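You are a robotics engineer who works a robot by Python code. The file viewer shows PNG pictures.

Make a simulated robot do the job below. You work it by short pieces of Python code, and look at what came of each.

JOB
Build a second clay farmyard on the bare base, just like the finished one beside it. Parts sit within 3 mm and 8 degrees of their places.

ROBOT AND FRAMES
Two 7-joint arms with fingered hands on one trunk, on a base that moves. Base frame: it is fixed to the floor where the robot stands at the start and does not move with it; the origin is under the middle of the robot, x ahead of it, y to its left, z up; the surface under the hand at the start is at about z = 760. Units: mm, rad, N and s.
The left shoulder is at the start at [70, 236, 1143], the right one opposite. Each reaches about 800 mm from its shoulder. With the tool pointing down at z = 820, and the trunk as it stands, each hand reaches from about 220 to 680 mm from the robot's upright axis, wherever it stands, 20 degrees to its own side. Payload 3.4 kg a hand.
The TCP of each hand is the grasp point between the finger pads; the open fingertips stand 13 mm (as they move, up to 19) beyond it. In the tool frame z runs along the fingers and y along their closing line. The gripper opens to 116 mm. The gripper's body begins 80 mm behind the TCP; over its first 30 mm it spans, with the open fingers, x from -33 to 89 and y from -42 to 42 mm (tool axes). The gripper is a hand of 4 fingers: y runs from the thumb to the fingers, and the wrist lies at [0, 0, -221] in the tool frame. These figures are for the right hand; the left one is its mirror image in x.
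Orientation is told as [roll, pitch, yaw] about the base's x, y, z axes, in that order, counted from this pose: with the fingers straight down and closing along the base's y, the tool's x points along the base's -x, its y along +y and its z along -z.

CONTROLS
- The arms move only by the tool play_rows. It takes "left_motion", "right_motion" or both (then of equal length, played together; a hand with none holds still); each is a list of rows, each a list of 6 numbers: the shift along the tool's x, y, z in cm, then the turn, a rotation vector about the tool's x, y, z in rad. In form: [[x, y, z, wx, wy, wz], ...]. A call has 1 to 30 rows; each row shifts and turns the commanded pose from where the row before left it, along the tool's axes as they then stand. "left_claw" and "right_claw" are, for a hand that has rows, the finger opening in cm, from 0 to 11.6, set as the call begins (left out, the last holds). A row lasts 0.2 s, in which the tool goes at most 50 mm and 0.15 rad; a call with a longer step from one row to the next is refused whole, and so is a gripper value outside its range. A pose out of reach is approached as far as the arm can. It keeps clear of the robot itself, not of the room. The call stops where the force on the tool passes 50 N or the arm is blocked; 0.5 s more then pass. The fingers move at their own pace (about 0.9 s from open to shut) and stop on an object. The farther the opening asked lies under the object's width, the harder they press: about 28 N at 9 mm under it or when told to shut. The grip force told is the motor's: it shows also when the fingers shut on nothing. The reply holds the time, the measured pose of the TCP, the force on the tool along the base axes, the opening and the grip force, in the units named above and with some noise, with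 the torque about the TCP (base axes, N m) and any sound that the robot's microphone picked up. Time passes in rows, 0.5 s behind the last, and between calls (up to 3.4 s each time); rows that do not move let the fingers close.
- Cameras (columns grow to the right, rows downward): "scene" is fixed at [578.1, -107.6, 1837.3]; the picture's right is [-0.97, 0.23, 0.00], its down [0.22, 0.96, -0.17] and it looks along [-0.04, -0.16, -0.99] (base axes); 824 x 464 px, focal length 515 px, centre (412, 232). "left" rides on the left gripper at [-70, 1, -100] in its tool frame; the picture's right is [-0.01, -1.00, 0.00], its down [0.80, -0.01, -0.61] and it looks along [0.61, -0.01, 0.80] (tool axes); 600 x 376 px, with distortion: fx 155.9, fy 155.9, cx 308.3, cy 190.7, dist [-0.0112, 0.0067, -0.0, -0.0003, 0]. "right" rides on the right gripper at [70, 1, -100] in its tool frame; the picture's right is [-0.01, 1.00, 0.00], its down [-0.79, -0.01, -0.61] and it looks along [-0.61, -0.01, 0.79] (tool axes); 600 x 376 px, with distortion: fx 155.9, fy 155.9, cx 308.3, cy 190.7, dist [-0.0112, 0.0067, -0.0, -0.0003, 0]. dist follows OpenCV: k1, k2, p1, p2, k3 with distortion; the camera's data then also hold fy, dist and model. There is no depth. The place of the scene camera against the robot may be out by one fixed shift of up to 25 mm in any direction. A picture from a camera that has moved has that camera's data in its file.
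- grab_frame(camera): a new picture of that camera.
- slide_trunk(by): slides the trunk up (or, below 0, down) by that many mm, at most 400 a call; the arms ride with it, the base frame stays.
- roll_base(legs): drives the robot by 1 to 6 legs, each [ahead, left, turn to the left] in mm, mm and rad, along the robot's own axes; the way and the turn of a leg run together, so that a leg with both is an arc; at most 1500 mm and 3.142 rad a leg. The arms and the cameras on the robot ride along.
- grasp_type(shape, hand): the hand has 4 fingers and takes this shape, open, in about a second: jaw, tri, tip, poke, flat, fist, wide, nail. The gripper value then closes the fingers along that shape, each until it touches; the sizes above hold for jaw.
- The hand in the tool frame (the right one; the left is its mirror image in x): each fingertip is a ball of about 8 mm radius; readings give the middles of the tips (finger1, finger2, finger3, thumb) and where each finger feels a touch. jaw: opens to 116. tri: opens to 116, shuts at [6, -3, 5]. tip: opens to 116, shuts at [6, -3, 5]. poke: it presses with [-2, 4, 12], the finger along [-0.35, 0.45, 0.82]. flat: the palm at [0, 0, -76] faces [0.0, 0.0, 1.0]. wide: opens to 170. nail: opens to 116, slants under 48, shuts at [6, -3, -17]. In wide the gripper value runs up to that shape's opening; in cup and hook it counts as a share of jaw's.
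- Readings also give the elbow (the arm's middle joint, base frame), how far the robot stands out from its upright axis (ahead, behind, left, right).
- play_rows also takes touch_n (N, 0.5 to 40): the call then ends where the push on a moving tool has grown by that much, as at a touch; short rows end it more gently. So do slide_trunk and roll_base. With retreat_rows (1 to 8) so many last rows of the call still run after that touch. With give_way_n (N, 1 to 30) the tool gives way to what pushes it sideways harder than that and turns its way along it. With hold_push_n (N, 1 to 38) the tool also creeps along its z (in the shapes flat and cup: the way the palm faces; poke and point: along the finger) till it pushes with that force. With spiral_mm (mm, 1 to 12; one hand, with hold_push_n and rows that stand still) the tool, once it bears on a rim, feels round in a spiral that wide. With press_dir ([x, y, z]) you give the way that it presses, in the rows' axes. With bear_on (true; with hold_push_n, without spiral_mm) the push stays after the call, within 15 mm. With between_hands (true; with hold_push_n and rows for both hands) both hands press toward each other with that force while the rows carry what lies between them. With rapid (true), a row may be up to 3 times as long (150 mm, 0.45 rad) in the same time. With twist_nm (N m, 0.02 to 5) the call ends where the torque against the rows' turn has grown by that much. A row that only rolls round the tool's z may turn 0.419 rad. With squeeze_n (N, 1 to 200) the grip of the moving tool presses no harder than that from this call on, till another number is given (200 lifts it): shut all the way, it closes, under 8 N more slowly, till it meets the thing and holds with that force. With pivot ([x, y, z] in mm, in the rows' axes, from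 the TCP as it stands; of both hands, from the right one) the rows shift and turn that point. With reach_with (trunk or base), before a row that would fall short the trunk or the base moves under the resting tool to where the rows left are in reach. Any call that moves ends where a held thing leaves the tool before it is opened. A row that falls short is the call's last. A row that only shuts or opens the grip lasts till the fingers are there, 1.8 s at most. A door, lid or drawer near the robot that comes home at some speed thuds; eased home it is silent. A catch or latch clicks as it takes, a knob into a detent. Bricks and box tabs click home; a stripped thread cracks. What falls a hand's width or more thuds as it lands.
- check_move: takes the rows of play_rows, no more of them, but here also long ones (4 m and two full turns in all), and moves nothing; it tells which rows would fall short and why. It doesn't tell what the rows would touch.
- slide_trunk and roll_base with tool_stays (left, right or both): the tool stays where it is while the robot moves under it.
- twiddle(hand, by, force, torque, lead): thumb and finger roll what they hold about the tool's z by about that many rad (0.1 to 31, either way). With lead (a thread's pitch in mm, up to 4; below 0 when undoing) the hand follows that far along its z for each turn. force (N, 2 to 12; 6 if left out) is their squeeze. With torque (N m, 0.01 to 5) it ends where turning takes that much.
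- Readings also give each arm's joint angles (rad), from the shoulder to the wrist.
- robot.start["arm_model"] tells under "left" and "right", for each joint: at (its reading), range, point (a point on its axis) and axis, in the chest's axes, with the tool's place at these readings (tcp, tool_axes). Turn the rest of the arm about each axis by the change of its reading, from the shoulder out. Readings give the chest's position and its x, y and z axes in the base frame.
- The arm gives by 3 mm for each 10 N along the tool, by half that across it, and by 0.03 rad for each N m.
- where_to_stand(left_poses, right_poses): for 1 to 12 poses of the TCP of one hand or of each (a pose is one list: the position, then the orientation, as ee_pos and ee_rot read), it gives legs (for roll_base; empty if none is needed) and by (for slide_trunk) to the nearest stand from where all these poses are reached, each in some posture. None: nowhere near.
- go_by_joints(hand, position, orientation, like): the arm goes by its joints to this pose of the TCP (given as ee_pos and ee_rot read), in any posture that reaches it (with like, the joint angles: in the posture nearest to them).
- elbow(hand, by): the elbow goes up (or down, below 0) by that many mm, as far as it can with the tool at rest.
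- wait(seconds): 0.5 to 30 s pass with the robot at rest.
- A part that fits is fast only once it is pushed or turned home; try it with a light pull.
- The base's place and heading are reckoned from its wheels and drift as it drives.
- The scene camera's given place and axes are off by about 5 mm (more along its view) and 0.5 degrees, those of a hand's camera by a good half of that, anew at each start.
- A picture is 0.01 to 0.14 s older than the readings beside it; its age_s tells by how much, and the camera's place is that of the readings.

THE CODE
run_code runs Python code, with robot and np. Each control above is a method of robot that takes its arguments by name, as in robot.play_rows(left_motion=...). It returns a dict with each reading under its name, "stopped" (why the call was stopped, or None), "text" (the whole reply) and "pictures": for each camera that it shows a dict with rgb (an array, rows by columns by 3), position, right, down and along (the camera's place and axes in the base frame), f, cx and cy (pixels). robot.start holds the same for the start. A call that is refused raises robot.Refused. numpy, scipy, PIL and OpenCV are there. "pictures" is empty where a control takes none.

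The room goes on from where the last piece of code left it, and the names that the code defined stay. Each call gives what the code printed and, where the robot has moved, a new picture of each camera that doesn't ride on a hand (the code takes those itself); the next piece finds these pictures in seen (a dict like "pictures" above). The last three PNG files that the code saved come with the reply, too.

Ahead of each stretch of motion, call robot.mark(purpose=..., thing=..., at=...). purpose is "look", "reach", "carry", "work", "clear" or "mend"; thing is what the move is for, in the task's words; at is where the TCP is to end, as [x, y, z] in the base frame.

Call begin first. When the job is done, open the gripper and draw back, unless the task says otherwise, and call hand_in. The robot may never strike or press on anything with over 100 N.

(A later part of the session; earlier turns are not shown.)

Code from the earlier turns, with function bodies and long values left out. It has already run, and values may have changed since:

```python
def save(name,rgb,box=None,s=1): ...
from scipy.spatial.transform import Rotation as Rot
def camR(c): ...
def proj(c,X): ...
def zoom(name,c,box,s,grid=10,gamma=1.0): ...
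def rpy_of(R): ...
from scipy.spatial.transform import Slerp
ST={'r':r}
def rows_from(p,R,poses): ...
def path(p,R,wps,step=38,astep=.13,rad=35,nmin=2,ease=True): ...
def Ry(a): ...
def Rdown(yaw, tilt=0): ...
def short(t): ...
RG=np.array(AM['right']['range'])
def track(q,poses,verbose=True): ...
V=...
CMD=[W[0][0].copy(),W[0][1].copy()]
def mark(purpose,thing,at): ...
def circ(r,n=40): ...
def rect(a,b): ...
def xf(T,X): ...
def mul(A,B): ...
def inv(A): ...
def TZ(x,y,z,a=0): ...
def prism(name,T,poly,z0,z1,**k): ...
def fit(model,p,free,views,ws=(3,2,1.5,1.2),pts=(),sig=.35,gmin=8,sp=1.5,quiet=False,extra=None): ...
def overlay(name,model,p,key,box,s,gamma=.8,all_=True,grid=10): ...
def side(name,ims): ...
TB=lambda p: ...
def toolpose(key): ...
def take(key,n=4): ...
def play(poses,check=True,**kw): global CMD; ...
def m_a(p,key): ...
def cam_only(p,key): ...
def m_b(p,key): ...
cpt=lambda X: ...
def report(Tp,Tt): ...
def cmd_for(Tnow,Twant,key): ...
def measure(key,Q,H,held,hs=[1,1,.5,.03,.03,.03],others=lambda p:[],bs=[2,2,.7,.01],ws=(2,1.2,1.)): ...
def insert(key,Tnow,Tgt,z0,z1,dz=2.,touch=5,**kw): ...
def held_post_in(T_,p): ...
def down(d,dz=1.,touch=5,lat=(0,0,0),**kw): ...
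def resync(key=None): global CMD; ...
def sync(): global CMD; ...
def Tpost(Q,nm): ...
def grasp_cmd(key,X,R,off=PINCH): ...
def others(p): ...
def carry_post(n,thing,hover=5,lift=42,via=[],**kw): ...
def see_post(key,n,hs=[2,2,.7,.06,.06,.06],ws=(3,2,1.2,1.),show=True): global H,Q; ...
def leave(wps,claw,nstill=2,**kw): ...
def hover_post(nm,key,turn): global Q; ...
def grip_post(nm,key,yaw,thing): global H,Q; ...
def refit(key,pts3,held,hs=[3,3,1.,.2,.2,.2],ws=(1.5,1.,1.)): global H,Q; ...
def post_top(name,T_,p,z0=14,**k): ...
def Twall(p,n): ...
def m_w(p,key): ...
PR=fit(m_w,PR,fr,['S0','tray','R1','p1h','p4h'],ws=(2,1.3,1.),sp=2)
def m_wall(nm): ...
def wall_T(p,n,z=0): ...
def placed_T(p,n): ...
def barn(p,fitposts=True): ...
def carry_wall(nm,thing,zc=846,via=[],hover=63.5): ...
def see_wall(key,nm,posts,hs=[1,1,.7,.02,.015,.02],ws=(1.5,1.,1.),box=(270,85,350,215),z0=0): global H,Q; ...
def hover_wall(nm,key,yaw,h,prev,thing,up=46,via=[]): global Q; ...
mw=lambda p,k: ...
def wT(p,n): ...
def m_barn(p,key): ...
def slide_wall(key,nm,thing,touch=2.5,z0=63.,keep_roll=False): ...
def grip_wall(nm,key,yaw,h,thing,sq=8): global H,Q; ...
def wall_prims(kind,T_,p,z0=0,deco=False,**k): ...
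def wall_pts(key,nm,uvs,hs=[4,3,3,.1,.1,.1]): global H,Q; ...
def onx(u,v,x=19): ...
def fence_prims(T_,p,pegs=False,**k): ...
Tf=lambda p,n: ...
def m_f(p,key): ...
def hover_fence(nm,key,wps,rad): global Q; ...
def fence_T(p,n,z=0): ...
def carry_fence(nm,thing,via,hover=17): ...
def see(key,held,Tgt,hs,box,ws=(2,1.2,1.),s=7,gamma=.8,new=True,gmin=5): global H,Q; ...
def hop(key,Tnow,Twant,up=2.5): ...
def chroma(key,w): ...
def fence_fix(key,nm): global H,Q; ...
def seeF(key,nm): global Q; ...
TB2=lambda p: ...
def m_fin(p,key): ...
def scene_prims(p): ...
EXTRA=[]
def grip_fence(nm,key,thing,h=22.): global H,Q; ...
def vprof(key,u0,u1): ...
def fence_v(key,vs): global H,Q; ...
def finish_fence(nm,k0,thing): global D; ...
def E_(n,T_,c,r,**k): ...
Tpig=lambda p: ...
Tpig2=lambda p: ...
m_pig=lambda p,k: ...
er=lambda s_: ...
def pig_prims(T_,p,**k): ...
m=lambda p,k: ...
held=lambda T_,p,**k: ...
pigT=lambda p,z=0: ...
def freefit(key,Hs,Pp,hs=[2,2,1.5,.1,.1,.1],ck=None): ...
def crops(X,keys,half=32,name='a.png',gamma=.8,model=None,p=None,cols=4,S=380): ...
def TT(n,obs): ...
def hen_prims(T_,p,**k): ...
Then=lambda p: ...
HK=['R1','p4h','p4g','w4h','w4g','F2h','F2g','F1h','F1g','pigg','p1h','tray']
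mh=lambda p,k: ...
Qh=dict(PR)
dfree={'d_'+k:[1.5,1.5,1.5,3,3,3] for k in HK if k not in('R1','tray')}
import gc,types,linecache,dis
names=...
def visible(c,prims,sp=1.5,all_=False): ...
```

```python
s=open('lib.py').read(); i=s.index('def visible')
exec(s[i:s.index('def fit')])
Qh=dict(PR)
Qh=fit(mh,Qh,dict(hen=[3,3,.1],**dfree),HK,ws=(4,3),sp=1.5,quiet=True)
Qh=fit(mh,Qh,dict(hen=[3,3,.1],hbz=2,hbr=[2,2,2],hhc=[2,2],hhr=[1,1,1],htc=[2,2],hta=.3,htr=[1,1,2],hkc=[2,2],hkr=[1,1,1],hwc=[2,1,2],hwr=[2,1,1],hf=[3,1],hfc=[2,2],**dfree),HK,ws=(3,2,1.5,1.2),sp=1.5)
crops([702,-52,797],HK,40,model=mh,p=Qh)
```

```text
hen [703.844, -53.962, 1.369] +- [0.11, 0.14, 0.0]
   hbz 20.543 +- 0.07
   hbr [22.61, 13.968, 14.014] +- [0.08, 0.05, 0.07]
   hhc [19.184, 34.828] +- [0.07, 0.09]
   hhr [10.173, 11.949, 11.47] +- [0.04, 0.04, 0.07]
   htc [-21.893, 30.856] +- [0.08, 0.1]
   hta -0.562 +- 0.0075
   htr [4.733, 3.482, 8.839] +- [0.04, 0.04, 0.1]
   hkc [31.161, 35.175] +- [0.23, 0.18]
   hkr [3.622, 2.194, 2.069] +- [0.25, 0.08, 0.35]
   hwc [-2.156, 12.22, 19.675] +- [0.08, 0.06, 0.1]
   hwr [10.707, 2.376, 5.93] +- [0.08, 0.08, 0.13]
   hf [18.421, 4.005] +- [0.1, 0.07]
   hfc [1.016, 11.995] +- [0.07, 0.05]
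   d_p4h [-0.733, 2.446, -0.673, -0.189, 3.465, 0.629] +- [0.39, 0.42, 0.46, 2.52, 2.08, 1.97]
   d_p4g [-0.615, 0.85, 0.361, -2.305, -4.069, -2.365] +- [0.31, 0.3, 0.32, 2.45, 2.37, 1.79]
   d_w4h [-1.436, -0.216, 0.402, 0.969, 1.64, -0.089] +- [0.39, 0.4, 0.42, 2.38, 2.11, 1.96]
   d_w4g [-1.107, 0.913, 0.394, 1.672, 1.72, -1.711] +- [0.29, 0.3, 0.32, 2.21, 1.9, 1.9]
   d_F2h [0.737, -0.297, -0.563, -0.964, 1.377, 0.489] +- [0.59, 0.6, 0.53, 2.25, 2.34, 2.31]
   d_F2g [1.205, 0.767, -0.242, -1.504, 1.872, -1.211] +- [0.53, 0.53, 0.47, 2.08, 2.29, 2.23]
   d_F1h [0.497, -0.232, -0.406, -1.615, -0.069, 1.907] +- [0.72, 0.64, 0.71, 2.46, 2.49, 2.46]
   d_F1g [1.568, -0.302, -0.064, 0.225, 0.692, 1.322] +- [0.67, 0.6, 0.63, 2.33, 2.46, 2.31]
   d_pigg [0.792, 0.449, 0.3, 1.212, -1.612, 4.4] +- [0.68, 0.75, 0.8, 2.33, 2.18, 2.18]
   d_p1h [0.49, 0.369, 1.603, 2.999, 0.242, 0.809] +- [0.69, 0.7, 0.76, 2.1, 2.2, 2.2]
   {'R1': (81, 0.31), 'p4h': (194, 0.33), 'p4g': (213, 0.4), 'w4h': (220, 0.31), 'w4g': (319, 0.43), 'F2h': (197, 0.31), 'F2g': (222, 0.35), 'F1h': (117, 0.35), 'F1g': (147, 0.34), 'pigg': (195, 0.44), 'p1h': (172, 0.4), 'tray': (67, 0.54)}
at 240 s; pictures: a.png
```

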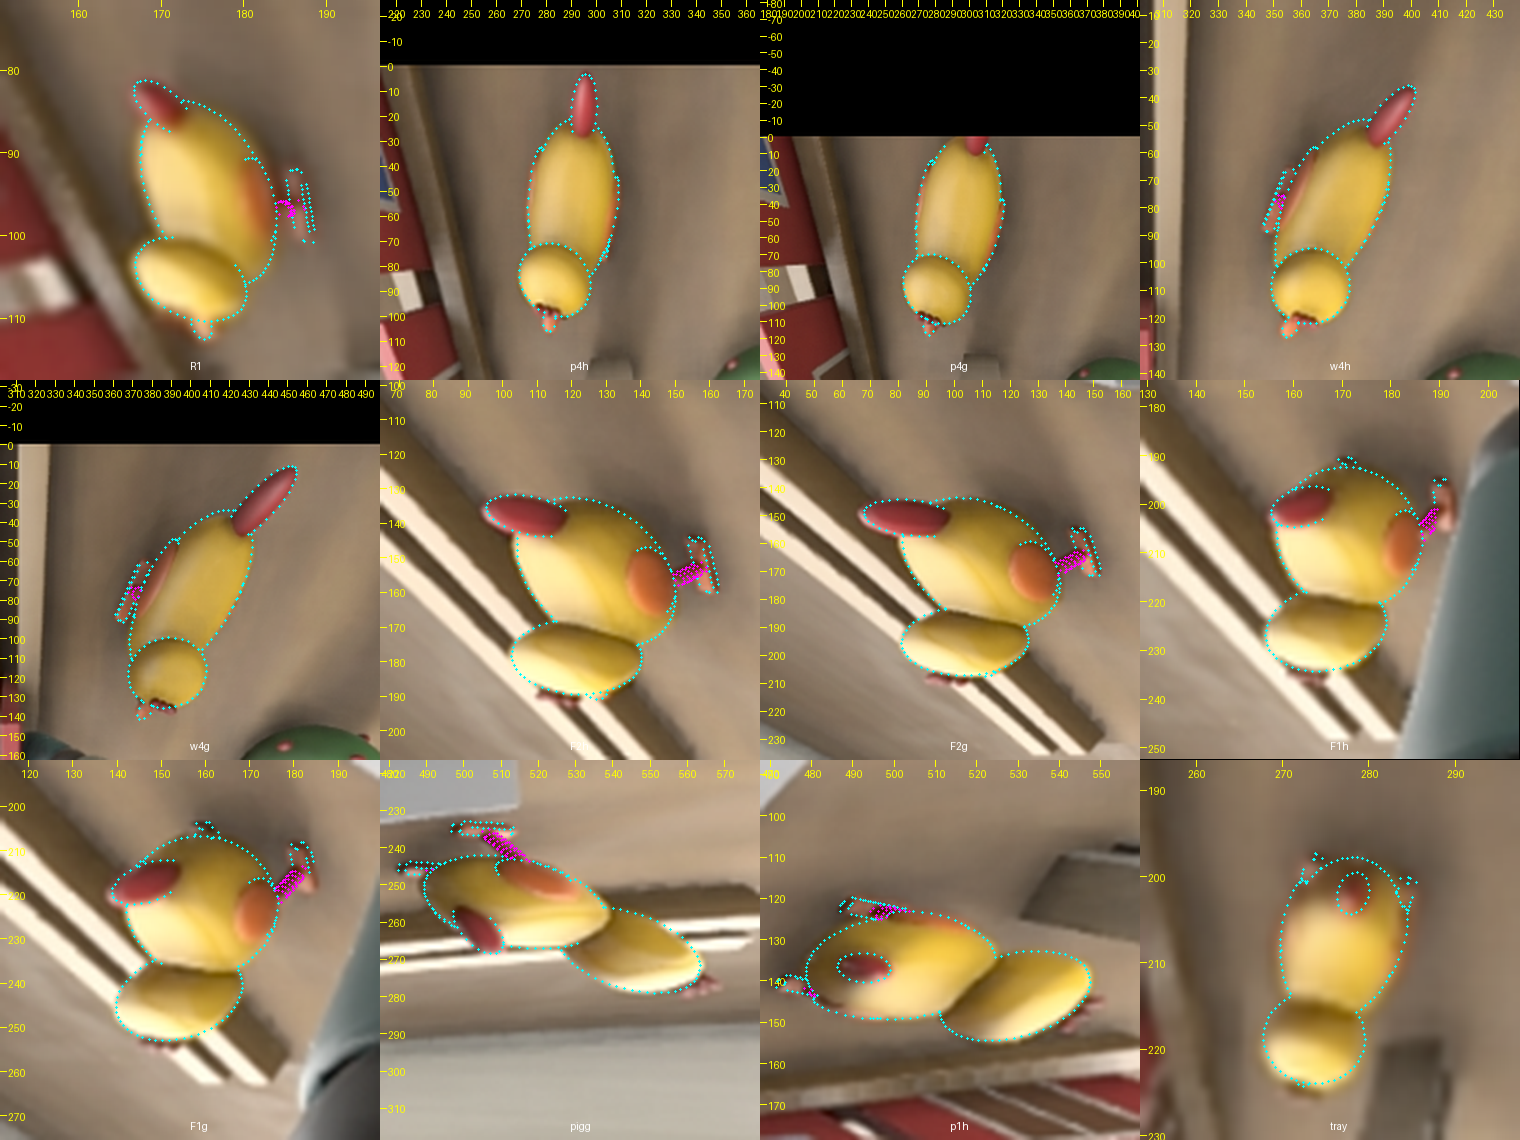

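```python
for k in ['hen','hbz','hbr','hhc','hhr','htc','hta','htr','hkc','hkr','hwc','hwr','hf','hfc']: PR[k]=np.array(Qh[k])
Q2=dict(PR); Q2['hen2']=np.zeros(4)
mh2=lambda p,k:hen_prims(mul(TB2(p),mul(TZ(-88,-8,0,-np.pi/2),TZ(*p['hen2']))),p)
Q2=fit(mh2,Q2,dict(hen2=[3,3,2,.2]),['m1','m2'],ws=(3,2,1.5,1.2),sp=1)
crops(xf(TB2(PR),[-88,-8,25]),['m1','m2'],40,model=mh2,p=Q2,S=600)
```

```text
hen2 [-0.029, 0.056, 0.023, -0.003] +- [0.08, 0.06, 0.2, 0.0]
   {'m1': (122, 0.39), 'm2': (151, 0.3)}
at 240 s; pictures: a.png
```

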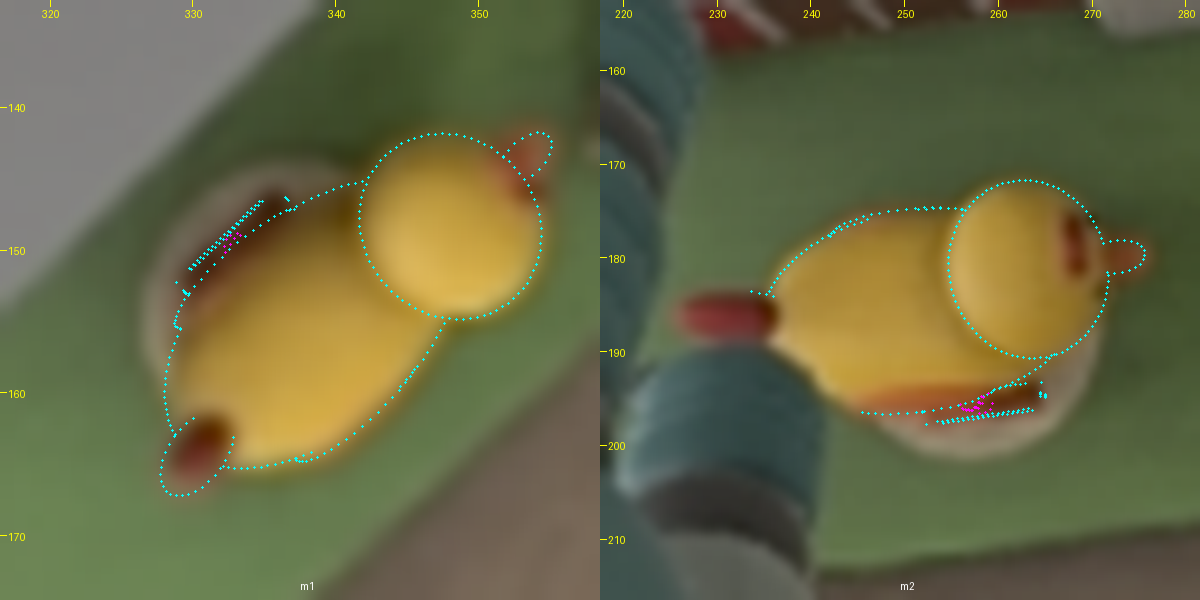

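```python
FAR=np.array([-19.,0,4.5])
henT=lambda p,z=0:mul(TB(p),TZ(p['nest'][0],p['nest'][1],z,-np.pi/2))
def Rx(a): return Rot.from_rotvec([a,0,0]).as_matrix()
ROLL=np.radians(19)
Rg=Rx(ROLL)@Rdown(0)      # the tool in the hen's frame
print('wrist side in hen frame',-Rg[:,2])
Ghen=(np.array([-1.5,0,21.3])-Rg@FAR,Rg)
Tg=mul(Then(PR),Ghen); Tt=mul(henT(PR),Ghen)
print(Tg[0],rpy_of(Tg[1]),Tt[0],rpy_of(Tt[1]), mul(inv(TB(PR)),Tt)[0], -mul(inv(TB(PR)),Tt)[1][:,2])
hov=(Tg[0]-55*Tg[1][:,2],Tg[1])
p0=CMD[0].copy(); R0=CMD[1].copy(); sl=Slerp([0,1],Rot.from_matrix([R0,Tg[1]]))
wps=[(p0+R0@np.array([0,-1.2,-90]),R0),(hov[0]-45*Tg[1][:,2]+[0,-10,0],sl(.97).as_matrix()),hov]
poses=path(p0,R0,wps,42,.13,[40,35])
print(len(poses),[p[0].round().tolist() for p in poses])
allp=poses+[Tg]
print(short(robot.check_move(right_motion=rows_from(p0,R0,allp))['text']))
up=(Tg[0]+[0,0,95],Tg[1]); sl2=Slerp([0,1],Rot.from_matrix([Tg[1],Tt[1]]))
print(sl2([.25,.5,.75]).as_euler('xyz'))
for k in ('left','right'): pass
print([(j['at'],j['range']) for j in robot.start['arm_model']['right']['joints']] if 'joints' in robot.start['arm_model']['right'] else robot.start['arm_model']['right'].keys())
```

```text
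wrist side in hen frame [-0.   -0.33  0.95]
[701.17 -74.34 793.25] [0.33 0.   1.37] [ 678.18 -449.86  798.85] [ 0.33  0.   -1.42] [-89.47  12.5   25.55] [-0.33 -0.    0.95]
17 [[737.0, -576.0, 818.0], [738.0, -576.0, 857.0], [738.0, -553.0, 886.0], [738.0, -515.0, 889.0], [737.0, -476.0, 888.0], [737.0, -437.0, 888.0], [736.0, -398.0, 888.0], [736.0, -359.0, 888.0], [736.0, -320.0, 888.0], [735.0, -282.0, 888.0], [735.0, -243.0, 888.0], [734.0, -204.0, 888.0], [734.0, -165.0, 888.0], [733.0, -126.0, 888.0], [730.0, -90.0, 878.0], [722.0, -81.0, 856.0], [719.0, -78.0, 845.0]]
every row is in reach
[[ 2.81  0.   -2.47]
 [ 2.81  0.    3.12]
 [ 2.81  0.    2.42]]
dict_keys(['at', 'range', 'point', 'axis', 'slides', 'tcp', 'tool_axes'])
at 240 s; pictures: scene
```

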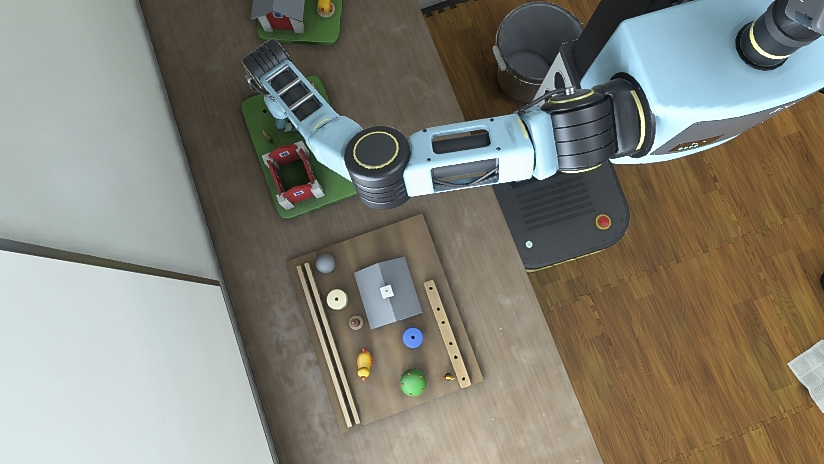

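```python
chain=[wps[0],wps[1],hov,Tg,up]+[(up[0]+(Tt[0]+[0,0,90]-up[0])*f,sl2(f).as_matrix()) for f in(.25,.5,.75,1)]+[Tt]
print(short(robot.check_move(right_motion=rows_from(p0,R0,chain))['text']))
print(RG)
_=track(ST['r']['right_joint angles'] if 'right_joint angles' in ST['r'] else None,chain)
```

```text
every row is in reach
[[-1.15  2.97]
 [-0.4   2.57]
 [-2.57  2.57]
 [ 0.03  2.51]
 [-2.86  2.86]
 [-2.01  2.01]
 [-3.    3.  ]]
[ 738. -576.  889.] [ 2.53  1.5   0.79  1.28  1.47  1.42 -1.43] 0.1 
[733. -91. 888.] [ 2.27  0.83  1.69  1.46  0.88  1.23 -0.4 ] 8.0 
[719. -78. 845.] [1.95 0.83 2.17 1.02 0.89 1.36 0.27] 0.0 
[701. -74. 793.] [1.83 0.84 2.31 1.04 0.92 1.25 0.25] 0.1 
[701. -74. 888.] [2.09 0.71 2.05 1.18 0.88 1.38 0.25] 0.1 
[ 695. -168.  888.] [2.27 0.68 1.79 1.63 1.13 1.23 0.42] 0.0 
[ 690. -262.  889.] [2.34 0.71 1.57 1.93 1.38 1.17 0.62] 0.0 
[ 684. -356.  889.] [2.37 0.8  1.4  2.1  1.6  1.13 0.91] 0.0 
[ 678. -450.  889.] [2.38 0.93 1.27 2.14 1.74 1.05 1.36] 0.1 
[ 678. -450.  799.] [2.45 1.13 1.44 2.04 1.97 0.9  1.17] 0.0
at 240 s; pictures: scene
```

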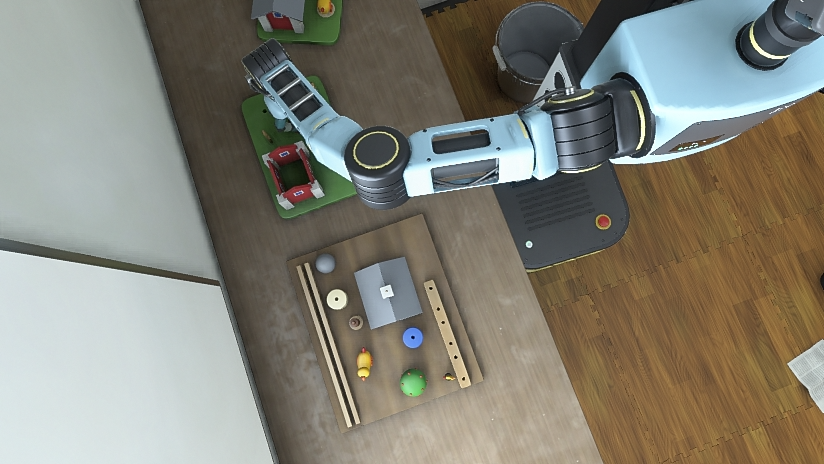

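```python
mark('clear','pig',wps[0][0])
pa=p0+R0@np.array([0,-.5,0])
play([(pa,R0)]*3,check=False,right_claw=3.3)
mark('reach','hen',Tg[0])
poses=path(pa,R0,wps,42,.13,[40,35])
play(poses+[poses[-1]])
EXTRA.append(lambda p:pig_prims(pigT(p),p,fit=False))
take('henh')
Q=dict(PR)
Q=fit(mh,Q,dict(hen=[4,4,.05],zt=1.5),['henh'],ws=(4,3,2,1.2),sp=1)
box=(230,80,390,240)
side('a.png',[zoom(None,V['henh'],box,5),overlay(None,mh,Q,'henh',box,5)])
save('b.png',V['henh']['rgb'],None,2)
```

```text
t 242.0 pos [738.3, -574.6, 799.5] F [-0.36, -0.15, 0.32] T [-0.01, 0.04, 0.03] gap 32.6 grip 0.0 q [ 2.62  1.61  0.89  1.2   1.47  1.22 -1.41]  
t 246.0 pos [718.9, -76.7, 842.7] F [-0.7, 0.5, -0.1] T [0.01, 0.02, -0.01] gap 32.3 grip 0.0 q [1.94 0.81 2.14 1.04 0.92 1.36 0.24]  
henh tool-cmd [-1.2  -0.92 -3.85] [-2.76 -5.04  9.78] tips [[18.5, 25.3, 4.3], [-18.9, 23.2, 5.0], [-19.6, -24.3, 4.4], [19.0, -24.5, 5.2]] None
   hen [704.164, -55.974, 1.377] +- [0.08, 0.21, 0.0]
   zt 767.85 +- 0.29
   {'henh': (192, 0.39)}
at 246 s; pictures: scene, a.png, b.png
```

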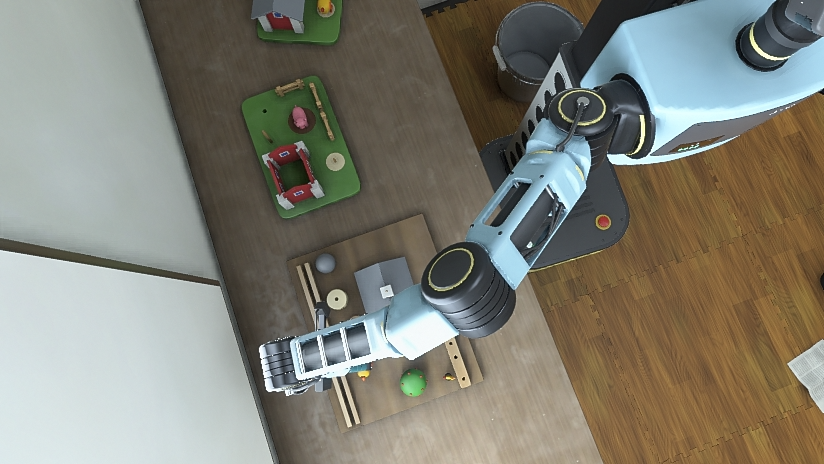

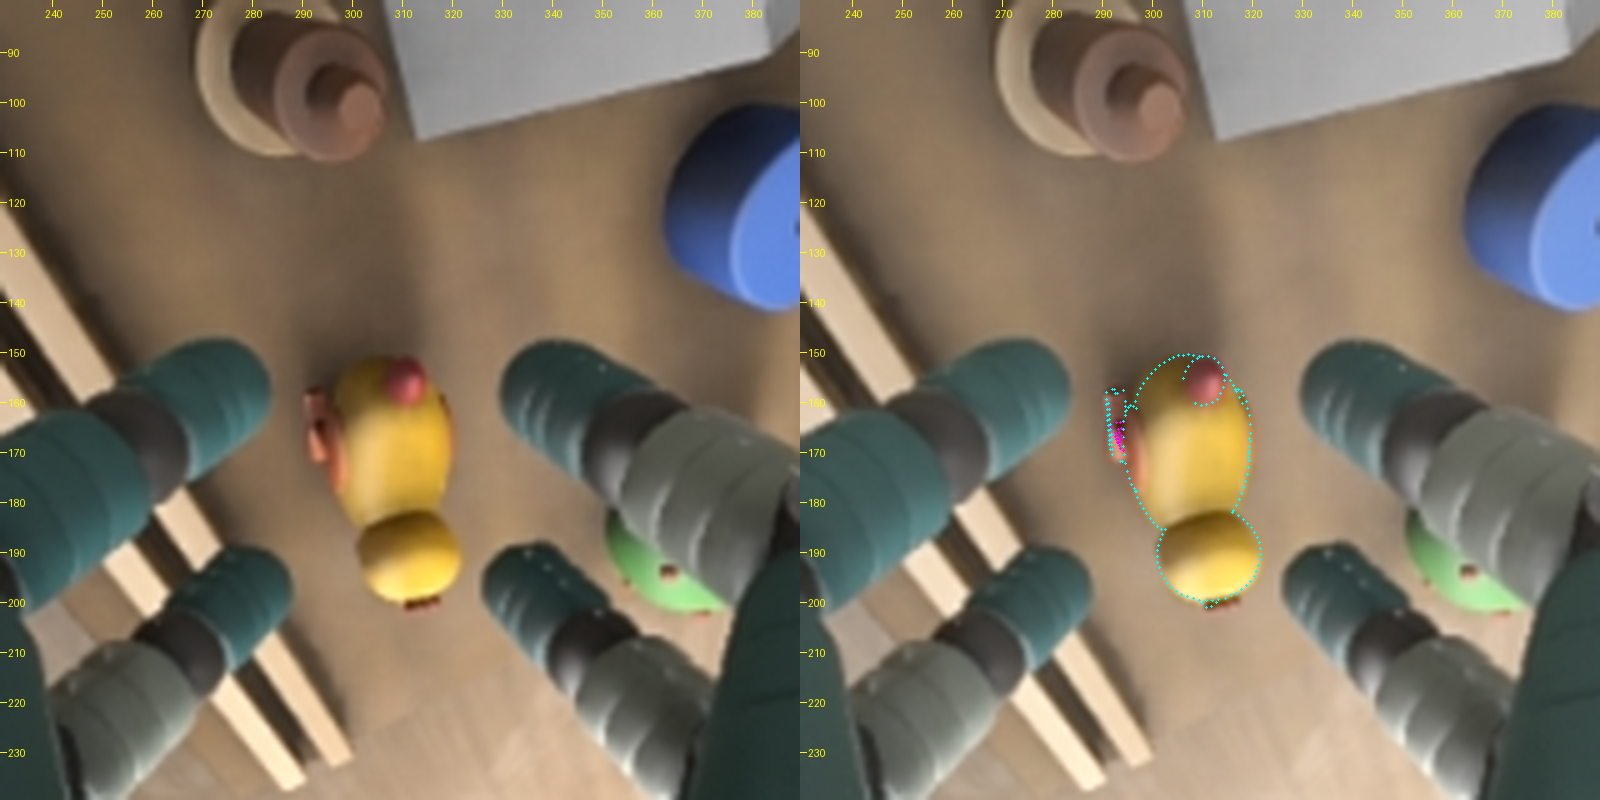

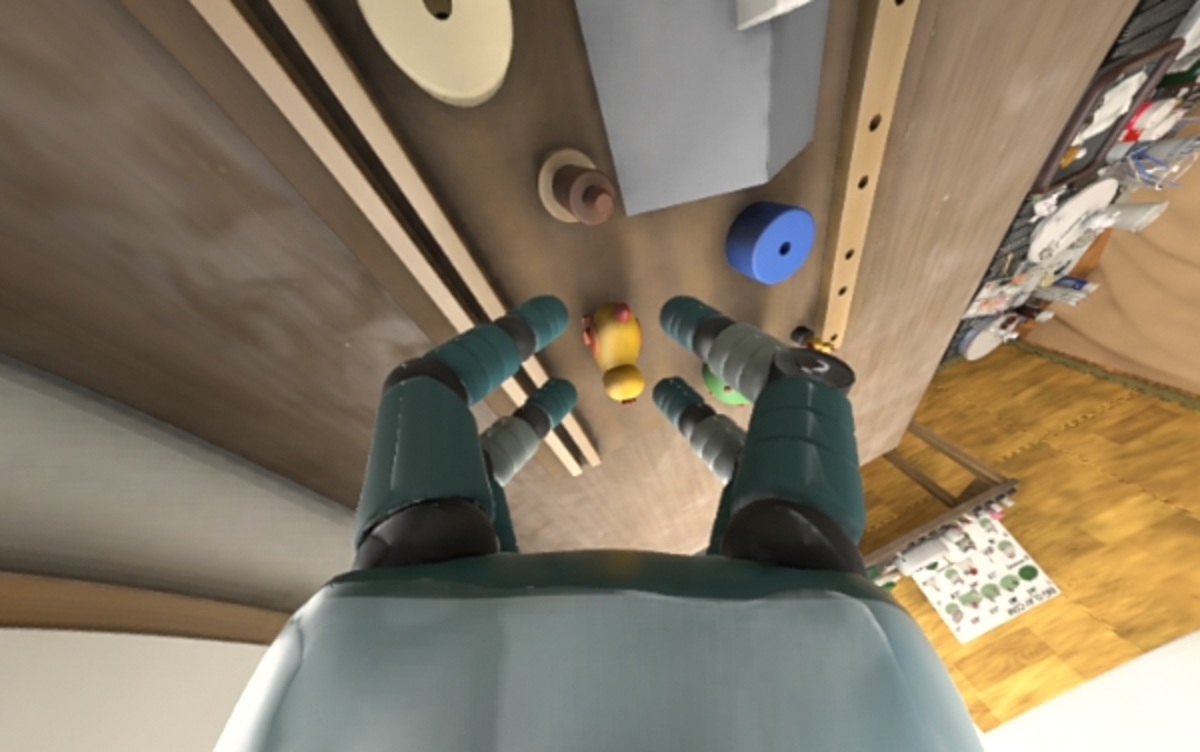

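```python
Qp=dict(Q)
g=cmd_for(toolpose('henh'),mul(Then(Qp),Ghen),'henh'); print(g[0],CMD[0])
mark('reach','hen',g[0])
def approach(g,claw=None,fr=(0.06,0.25,0.5,0.75,0.93,1,1),**kw):
    ax=g[1][:,2]; d=g[0]-CMD[0]; al=d@ax; la=d-al*ax; p0=CMD[0].copy(); sl=Slerp([0,1],Rot.from_matrix([CMD[1],g[1]]))
    poses=[(p0+la*min(1,f*3)+ax*al*f,sl(min(1,f*3)).as_matrix()) for f in fr]
    if claw is not None: kw['right_claw']=claw
    return play(poses,**kw)
approach(g,3.8)
take('heng')
Q=fit(mh,dict(Qp,d_heng=np.zeros(6)),dict(hen=[4,4,.05],zt=1.5),['heng'],ws=(4,3,2,1.2),sp=1)
box=(240,130,380,270)
side('a.png',[zoom(None,V['heng'],box,5),overlay(None,mh,Q,'heng',box,5)])
D=report(toolpose('heng'),mul(Then(Q),Ghen))
```

```text
[702.88 -75.47 797.25] [718.72 -77.93 845.26]
t 247.5 pos [701.2, -75.5, 796.2] F [0.3, 0.5, 0.1] T [0.02, 0.0, 0.01] gap 37.9 grip 0.1 q [1.83 0.82 2.27 1.06 0.95 1.28 0.23]  
heng tool-cmd [-1.39 -0.19 -1.92] [-4.68 -0.85 10.76] tips [[18.7, 26.9, 4.9], [-19.3, 26.9, 4.8], [-19.1, -27.7, 3.9], [19.2, -27.6, 5.1]] None
   hen [703.425, -54.348, 1.369] +- [0.04, 0.16, 0.0]
   zt 768.483 +- 0.16
   {'heng': (241, 0.41)}
part in target frame: pos [ 0.77 -0.44 -1.52] rot deg [-0.21  0.33 -0.47]
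at 248 s; pictures: scene, a.png
```

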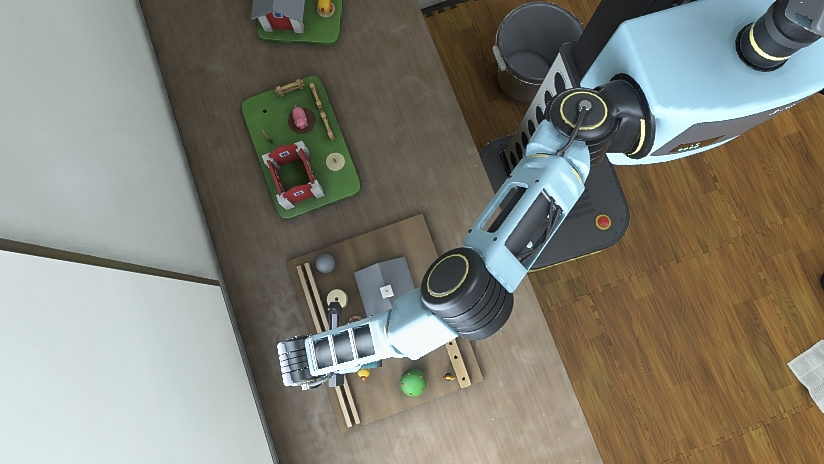

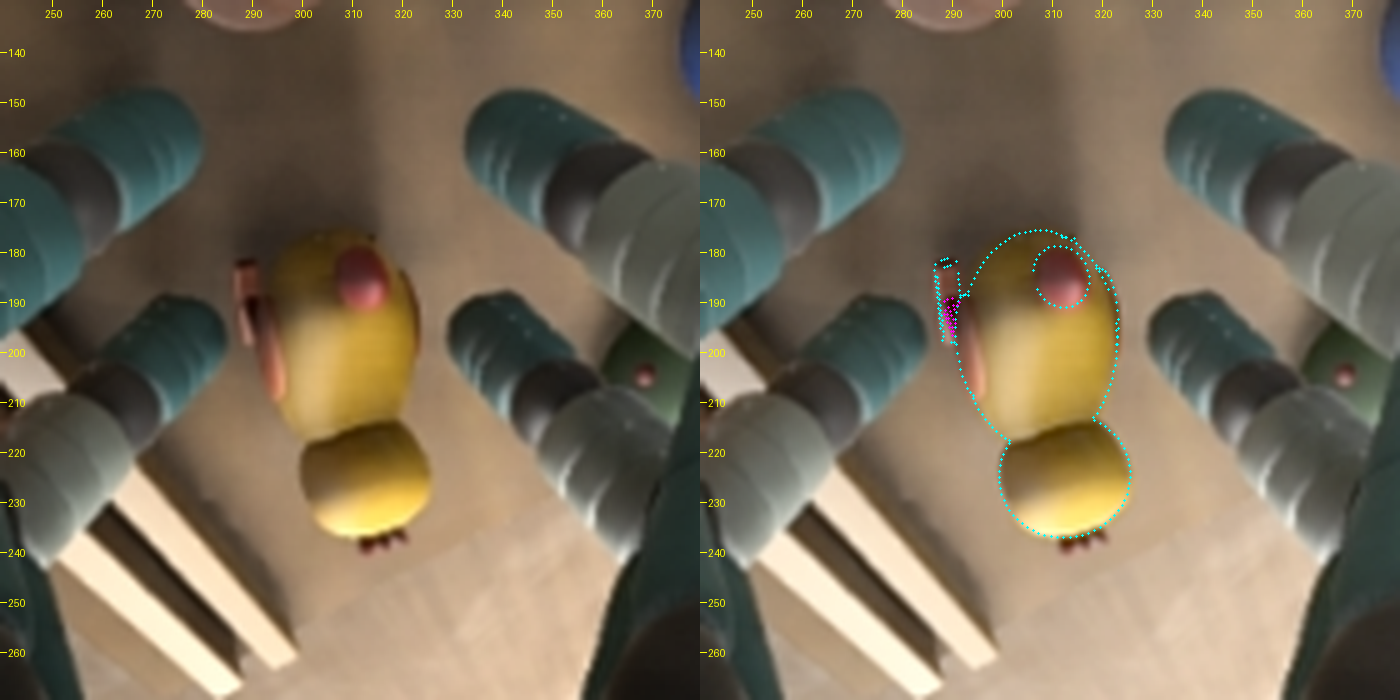

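```python
g=(CMD[0]+CMD[1]@np.array([-1.2,.7,2.0]),CMD[1].copy())
play([g]*6,check=False,right_claw=0,squeeze_n=8)
take('henc')
Qg=dict(Q)
held=lambda T_,p,**k:hen_prims(T_,p,**k)
H=mul(inv(toolpose('henc')),Then(Q))
def refit_held(key,Hs,Pp,hs,held,ws=(3,2,1.2,1.),ck=None,gmin=5,c=None,show=None):
    q=dict(Pp); q['hh']=np.zeros(6); q['d_'+key]=np.zeros(6)
    c=xf(Hs,[0,0,20]) if c is None else c
    def Hof(p):
        d=p['hh']; Rd=Rot.from_rotvec(np.asarray(d[3:])).as_matrix(); return mul((c-Rd@c+d[:3],Rd),Hs)
    mm=lambda p,k:held(mul(toolpose(key),Hof(p)),p)
    q=fit(mm,q,dict(hh=hs),[ck or key],ws=ws,sp=.8,gmin=gmin)
    if show: side('a.png',[zoom(None,V[key],show[0],show[1],gamma=.75),overlay(None,mm,q,key,show[0],show[1],gamma=.75)])
    return Hof(q)
H=refit_held('henc',H,Q,[2,2,2,.1,.1,.1],held,show=(box,5))
report(mul(toolpose('henc'),H),Then(Q))
```

```text
t 249.3 pos [701.2, -73.9, 794.3] F [-0.28, -0.24, 0.29] T [0.01, -0.06, 0.02] gap 5.7 grip 7.7 q [1.83 0.82 2.28 1.06 0.95 1.27 0.23]  
henc tool-cmd [-2.61 -0.52 -2.34] [-4.42 -0.37 11.12] tips [[19.4, 7.0, 5.2], [-18.1, 19.3, 4.2], [-19.1, -23.2, 5.0], [19.5, -5.9, 5.6]] [None, [-18.3, 12.9, 5.6], [-21.1, -15.5, 6.9], None]
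   hh [0.141, 0.665, 1.345, -0.026, -0.007, -0.008] +- [0.19, 0.04, 0.19, 0.0, 0.0, 0.0]
   {'henc': (255, 0.43)}
part in target frame: pos [ 0.02  1.6  -1.04] rot deg [ 1.51 -0.5   0.31]
at 249 s; pictures: scene, a.png
```

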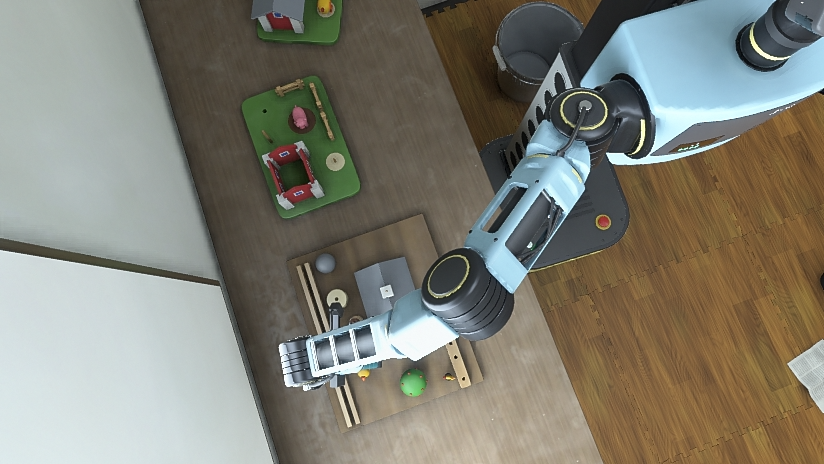

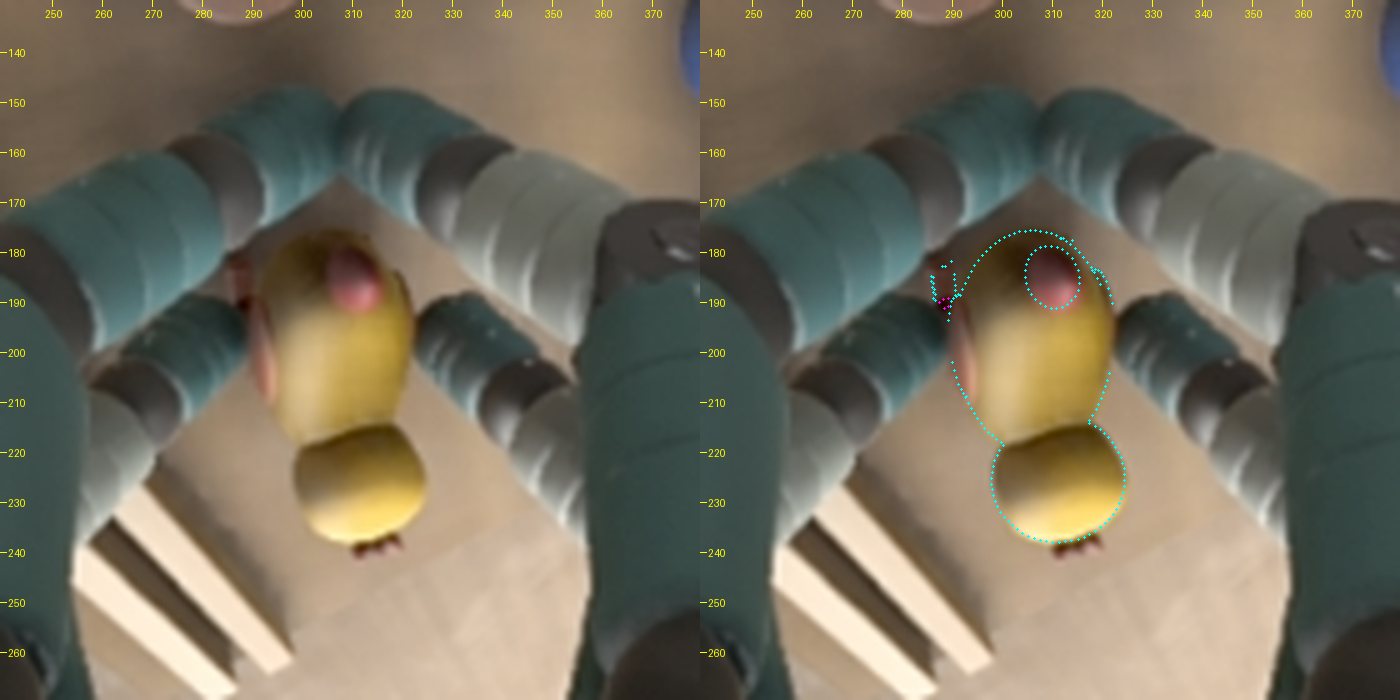

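```python
Tt=mul(henT(PR,26),inv(H)); g=(Tt[0]+[1.,0.5,2.],Tt[1])
p0=CMD[0].copy(); R0=CMD[1].copy()
rv=Rot.from_matrix(g[1]@R0.T).as_rotvec(); print(rv)
Rf=lambda f:Rot.from_rotvec(rv*f).as_matrix()@R0
wps=[(np.r_[p0[:2],882],Rf(.02)),(np.r_[(p0[:2]+g[0][:2])/2,890],Rf(.52)),(np.r_[g[0][:2],880],Rf(1)),g]
poses=path(p0,R0,wps,40,.135,[35,40,22]); print(len(poses),[p[0].round().tolist() for p in poses])
mark('carry','hen',mul(henT(PR,0),inv(H))[0])
play(poses+[poses[-1]])
def see2(key,held,Tgt,hs,box,s=5,new=True,ws=(3,2,1.2,1.),c=None,gmin=5):
    global Q,H
    if new: take(key)
    Q=dict(PR); Q['hh']=np.zeros(6)
    m=lambda p,k,f=True:scene_prims(p)+held(mul(toolpose(key),H),p,fit=f)
    Q=fit(lambda p,k:m(p,k,False),Q,dict(B=[3,3,2,.02]),[key],ws=(4,2,1.2,1.),sp=1)
    if hs is not None: H=refit_held(key,H,Q,hs,held,ws=ws,c=c,gmin=gmin)
    side('a.png',[zoom(None,V[key],box,s,gamma=.75),overlay(None,m,Q,key,box,s,gamma=.75)])
    return report(mul(toolpose(key),H),Tgt(Q))
D=see2('hena',held,henT,[2,2,2,.1,.1,.1],(230,110,390,270))
save('b.png',V['hena']['rgb'],None,2)
```

```text
[-0.04  0.02 -2.78]
25 [[702.0, -74.0, 815.0], [702.0, -74.0, 852.0], [701.0, -84.0, 875.0], [700.0, -108.0, 883.0], [699.0, -126.0, 884.0], [698.0, -143.0, 885.0], [697.0, -161.0, 886.0], [696.0, -178.0, 886.0], [695.0, -196.0, 887.0], [694.0, -213.0, 888.0], [693.0, -231.0, 889.0], [692.0, -248.0, 889.0], [691.0, -266.0, 889.0], [690.0, -284.0, 889.0], [689.0, -302.0, 888.0], [687.0, -320.0, 887.0], [686.0, -338.0, 886.0], [685.0, -356.0, 885.0], [684.0, -374.0, 884.0], [683.0, -392.0, 883.0], [682.0, -410.0, 882.0], [681.0, -430.0, 881.0], [680.0, -449.0, 863.0], [680.0, -449.0, 839.0], [680.0, -449.0, 827.0]]
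t 254.9 pos [680.2, -448.5, 827.2] F [0.2, 0.1, 0.2] T [0.0, -0.04, -0.05] gap 7.8 grip 7.8 q [2.38 1.06 1.41 2.07 1.87 0.97 1.27]  
hena tool-cmd [-1.05  0.57 -1.2 ] [-2.27 -6.92  8.08] tips [[19.0, 7.7, 4.0], [-18.7, 18.3, 4.2], [-19.1, -20.3, 4.0], [19.1, -5.0, 3.2]] [None, [-19.2, 12.3, 5.6], [-19.1, -15.8, 6.2], None]
   B [767.802, -448.427, 773.408, 0.158] +- [0.12, 0.08, 0.19, 0.0]
   {'hena': (93, 0.25)}
   hh [1.647, -0.449, -1.214, 0.008, 0.093, -0.002] +- [0.16, 0.04, 0.17, 0.0, 0.0, 0.0]
   {'hena': (255, 0.37)}
part in target frame: pos [-4.55  0.12 27.87] rot deg [-0.09  4.86  2.03]
at 257 s; pictures: scene, a.png, b.png
```

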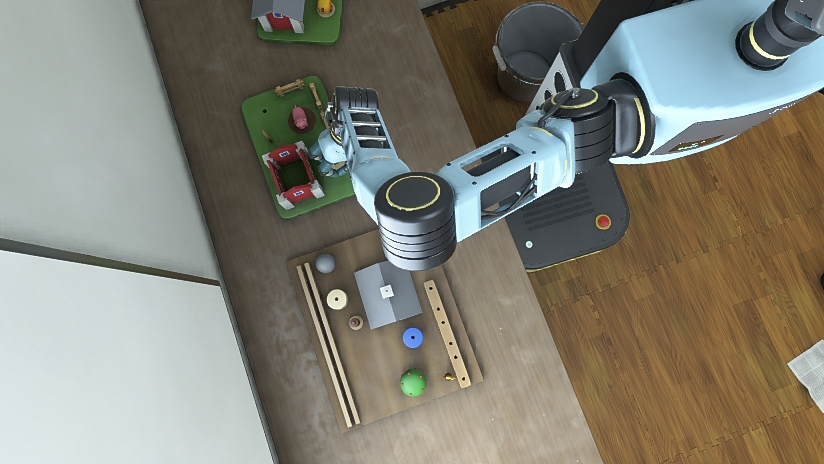

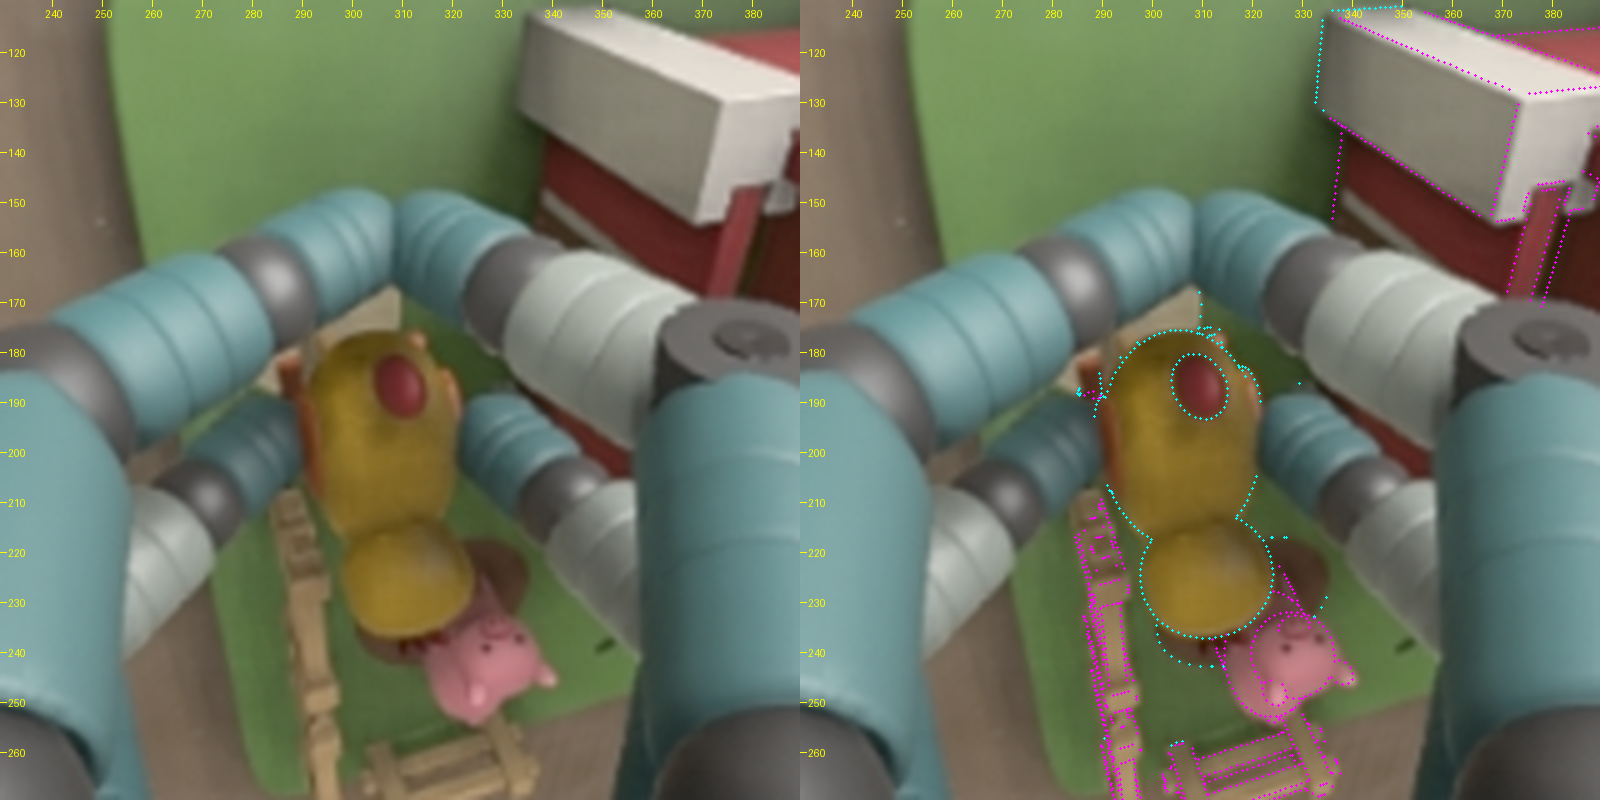

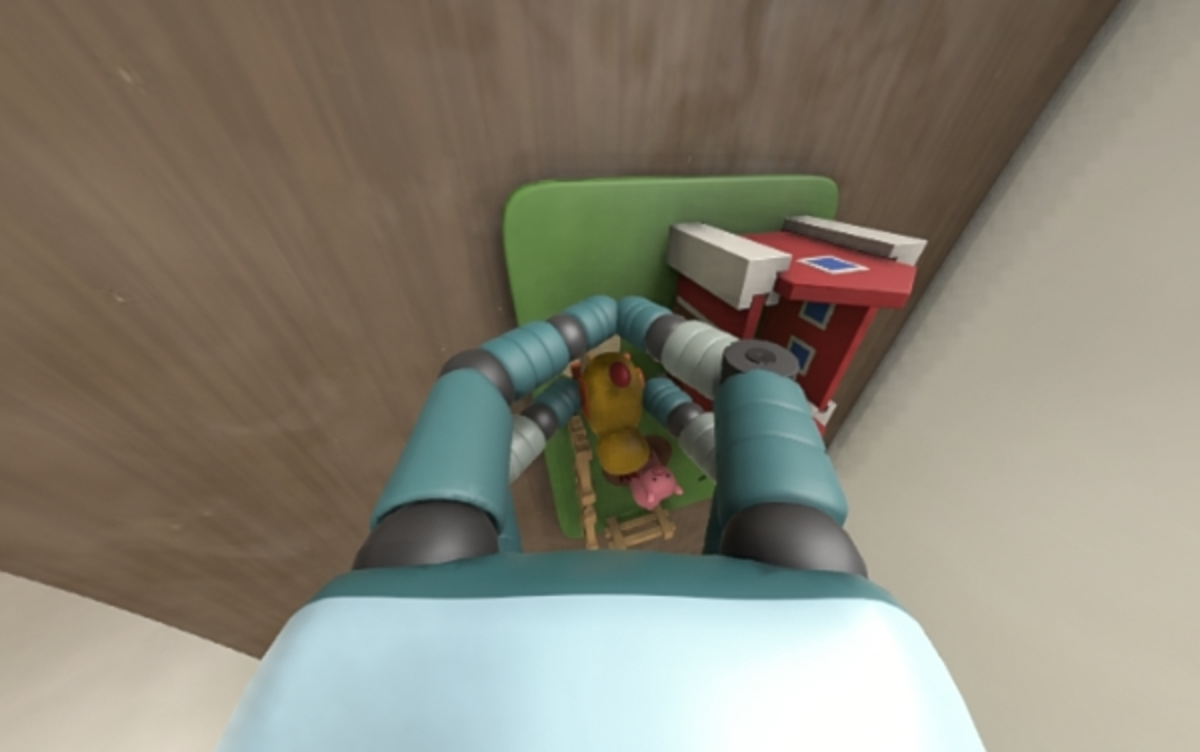

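```python
Qa=dict(Q); Hfree=H
Hc=refit_held('henc',mul(inv(toolpose('henc')),Then(Qg)),Qg,[2,2,2,.1,.1,.1],held)
print('henc centre',xf(Hc,[0,0,20.5]),'heng->henc centre',xf(mul(inv(toolpose('henc')),Then(Qg)),[0,0,20.5]),'free',xf(Hfree,[0,0,20.5]))
take('hena2')
for key in('hena','hena2'):
    for ck in(None,chroma(key,[1.5,0,-1.5]),):
        Hn=refit_held(key,Hc,Qa,[.15,1,.15,.1,.15,.1],held,c=np.array([-18.9,-1,4.5]),ck=ck)
        print(key,ck,'centre',xf(Hn,[0,0,20.5]),'belly',xf(Hn,[0,0,6.5])); report(mul(toolpose('hena'),Hn),henT(Qa))
box=(275,165,335,250)
side('a.png',[zoom(None,V[k],box,8,gamma=.7) for k in('henc','hena','hena2')])
```

```text
hh [0.141, 0.665, 1.345, -0.026, -0.007, -0.008] +- [0.19, 0.04, 0.19, 0.0, 0.0, 0.0]
   {'henc': (255, 0.43)}
henc centre [-20.49  -1.     5.23] heng->henc centre [-20.64  -1.65   3.89] free [-18.89  -1.45   4.02]
hena2 tool-cmd [-1.07  0.58 -1.18] [-2.17 -6.89  8.23] tips [[19.0, 7.7, 4.0], [-18.7, 18.3, 4.2], [-19.1, -20.3, 4.0], [19.1, -5.0, 3.2]] [None, [-19.2, 12.3, 5.6], [-19.1, -15.8, 6.2], None]
   hh [0.226, -0.376, -0.123, 0.006, 0.075, -0.0] +- [0.09, 0.04, 0.1, 0.0, 0.0, 0.0]
   {'hena': (247, 0.32)}
hena None centre [-20.21  -1.38   5.23] belly [-19.38  -5.72  18.51]
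part in target frame: pos [-2.89  0.61 26.7 ] rot deg [0.02 3.87 1.64]
   hh [0.099, -0.121, 0.104, 0.016, 0.071, 0.014] +- [0.1, 0.06, 0.11, 0.01, 0.01, 0.01]
   {'hena#': (163, 0.34)}
hena hena# centre [-20.34  -1.16   5.45] belly [-19.49  -5.63  18.69]
part in target frame: pos [-2.79  0.7  26.56] rot deg [-0.56  3.93  0.79]
   hh [0.224, -0.379, -0.117, 0.006, 0.074, -0.001] +- [0.09, 0.04, 0.1, 0.0, 0.0, 0.0]
   {'hena2': (248, 0.34)}
hena2 None centre [-20.21  -1.38   5.23] belly [-19.39  -5.73  18.51]
part in target frame: pos [-2.87  0.61 26.7 ] rot deg [0.01 3.83 1.64]
   hh [0.098, -0.141, 0.087, 0.001, 0.075, 0.006] +- [0.1, 0.06, 0.11, 0.01, 0.01, 0.01]
   {'hena2#': (161, 0.33)}
hena2 hena2# centre [-20.34  -1.15   5.44] belly [-19.47  -5.43  18.74]
part in target frame: pos [-2.82  1.   26.58] rot deg [0.28 4.02 1.3 ]
at 260 s; pictures: a.png
```

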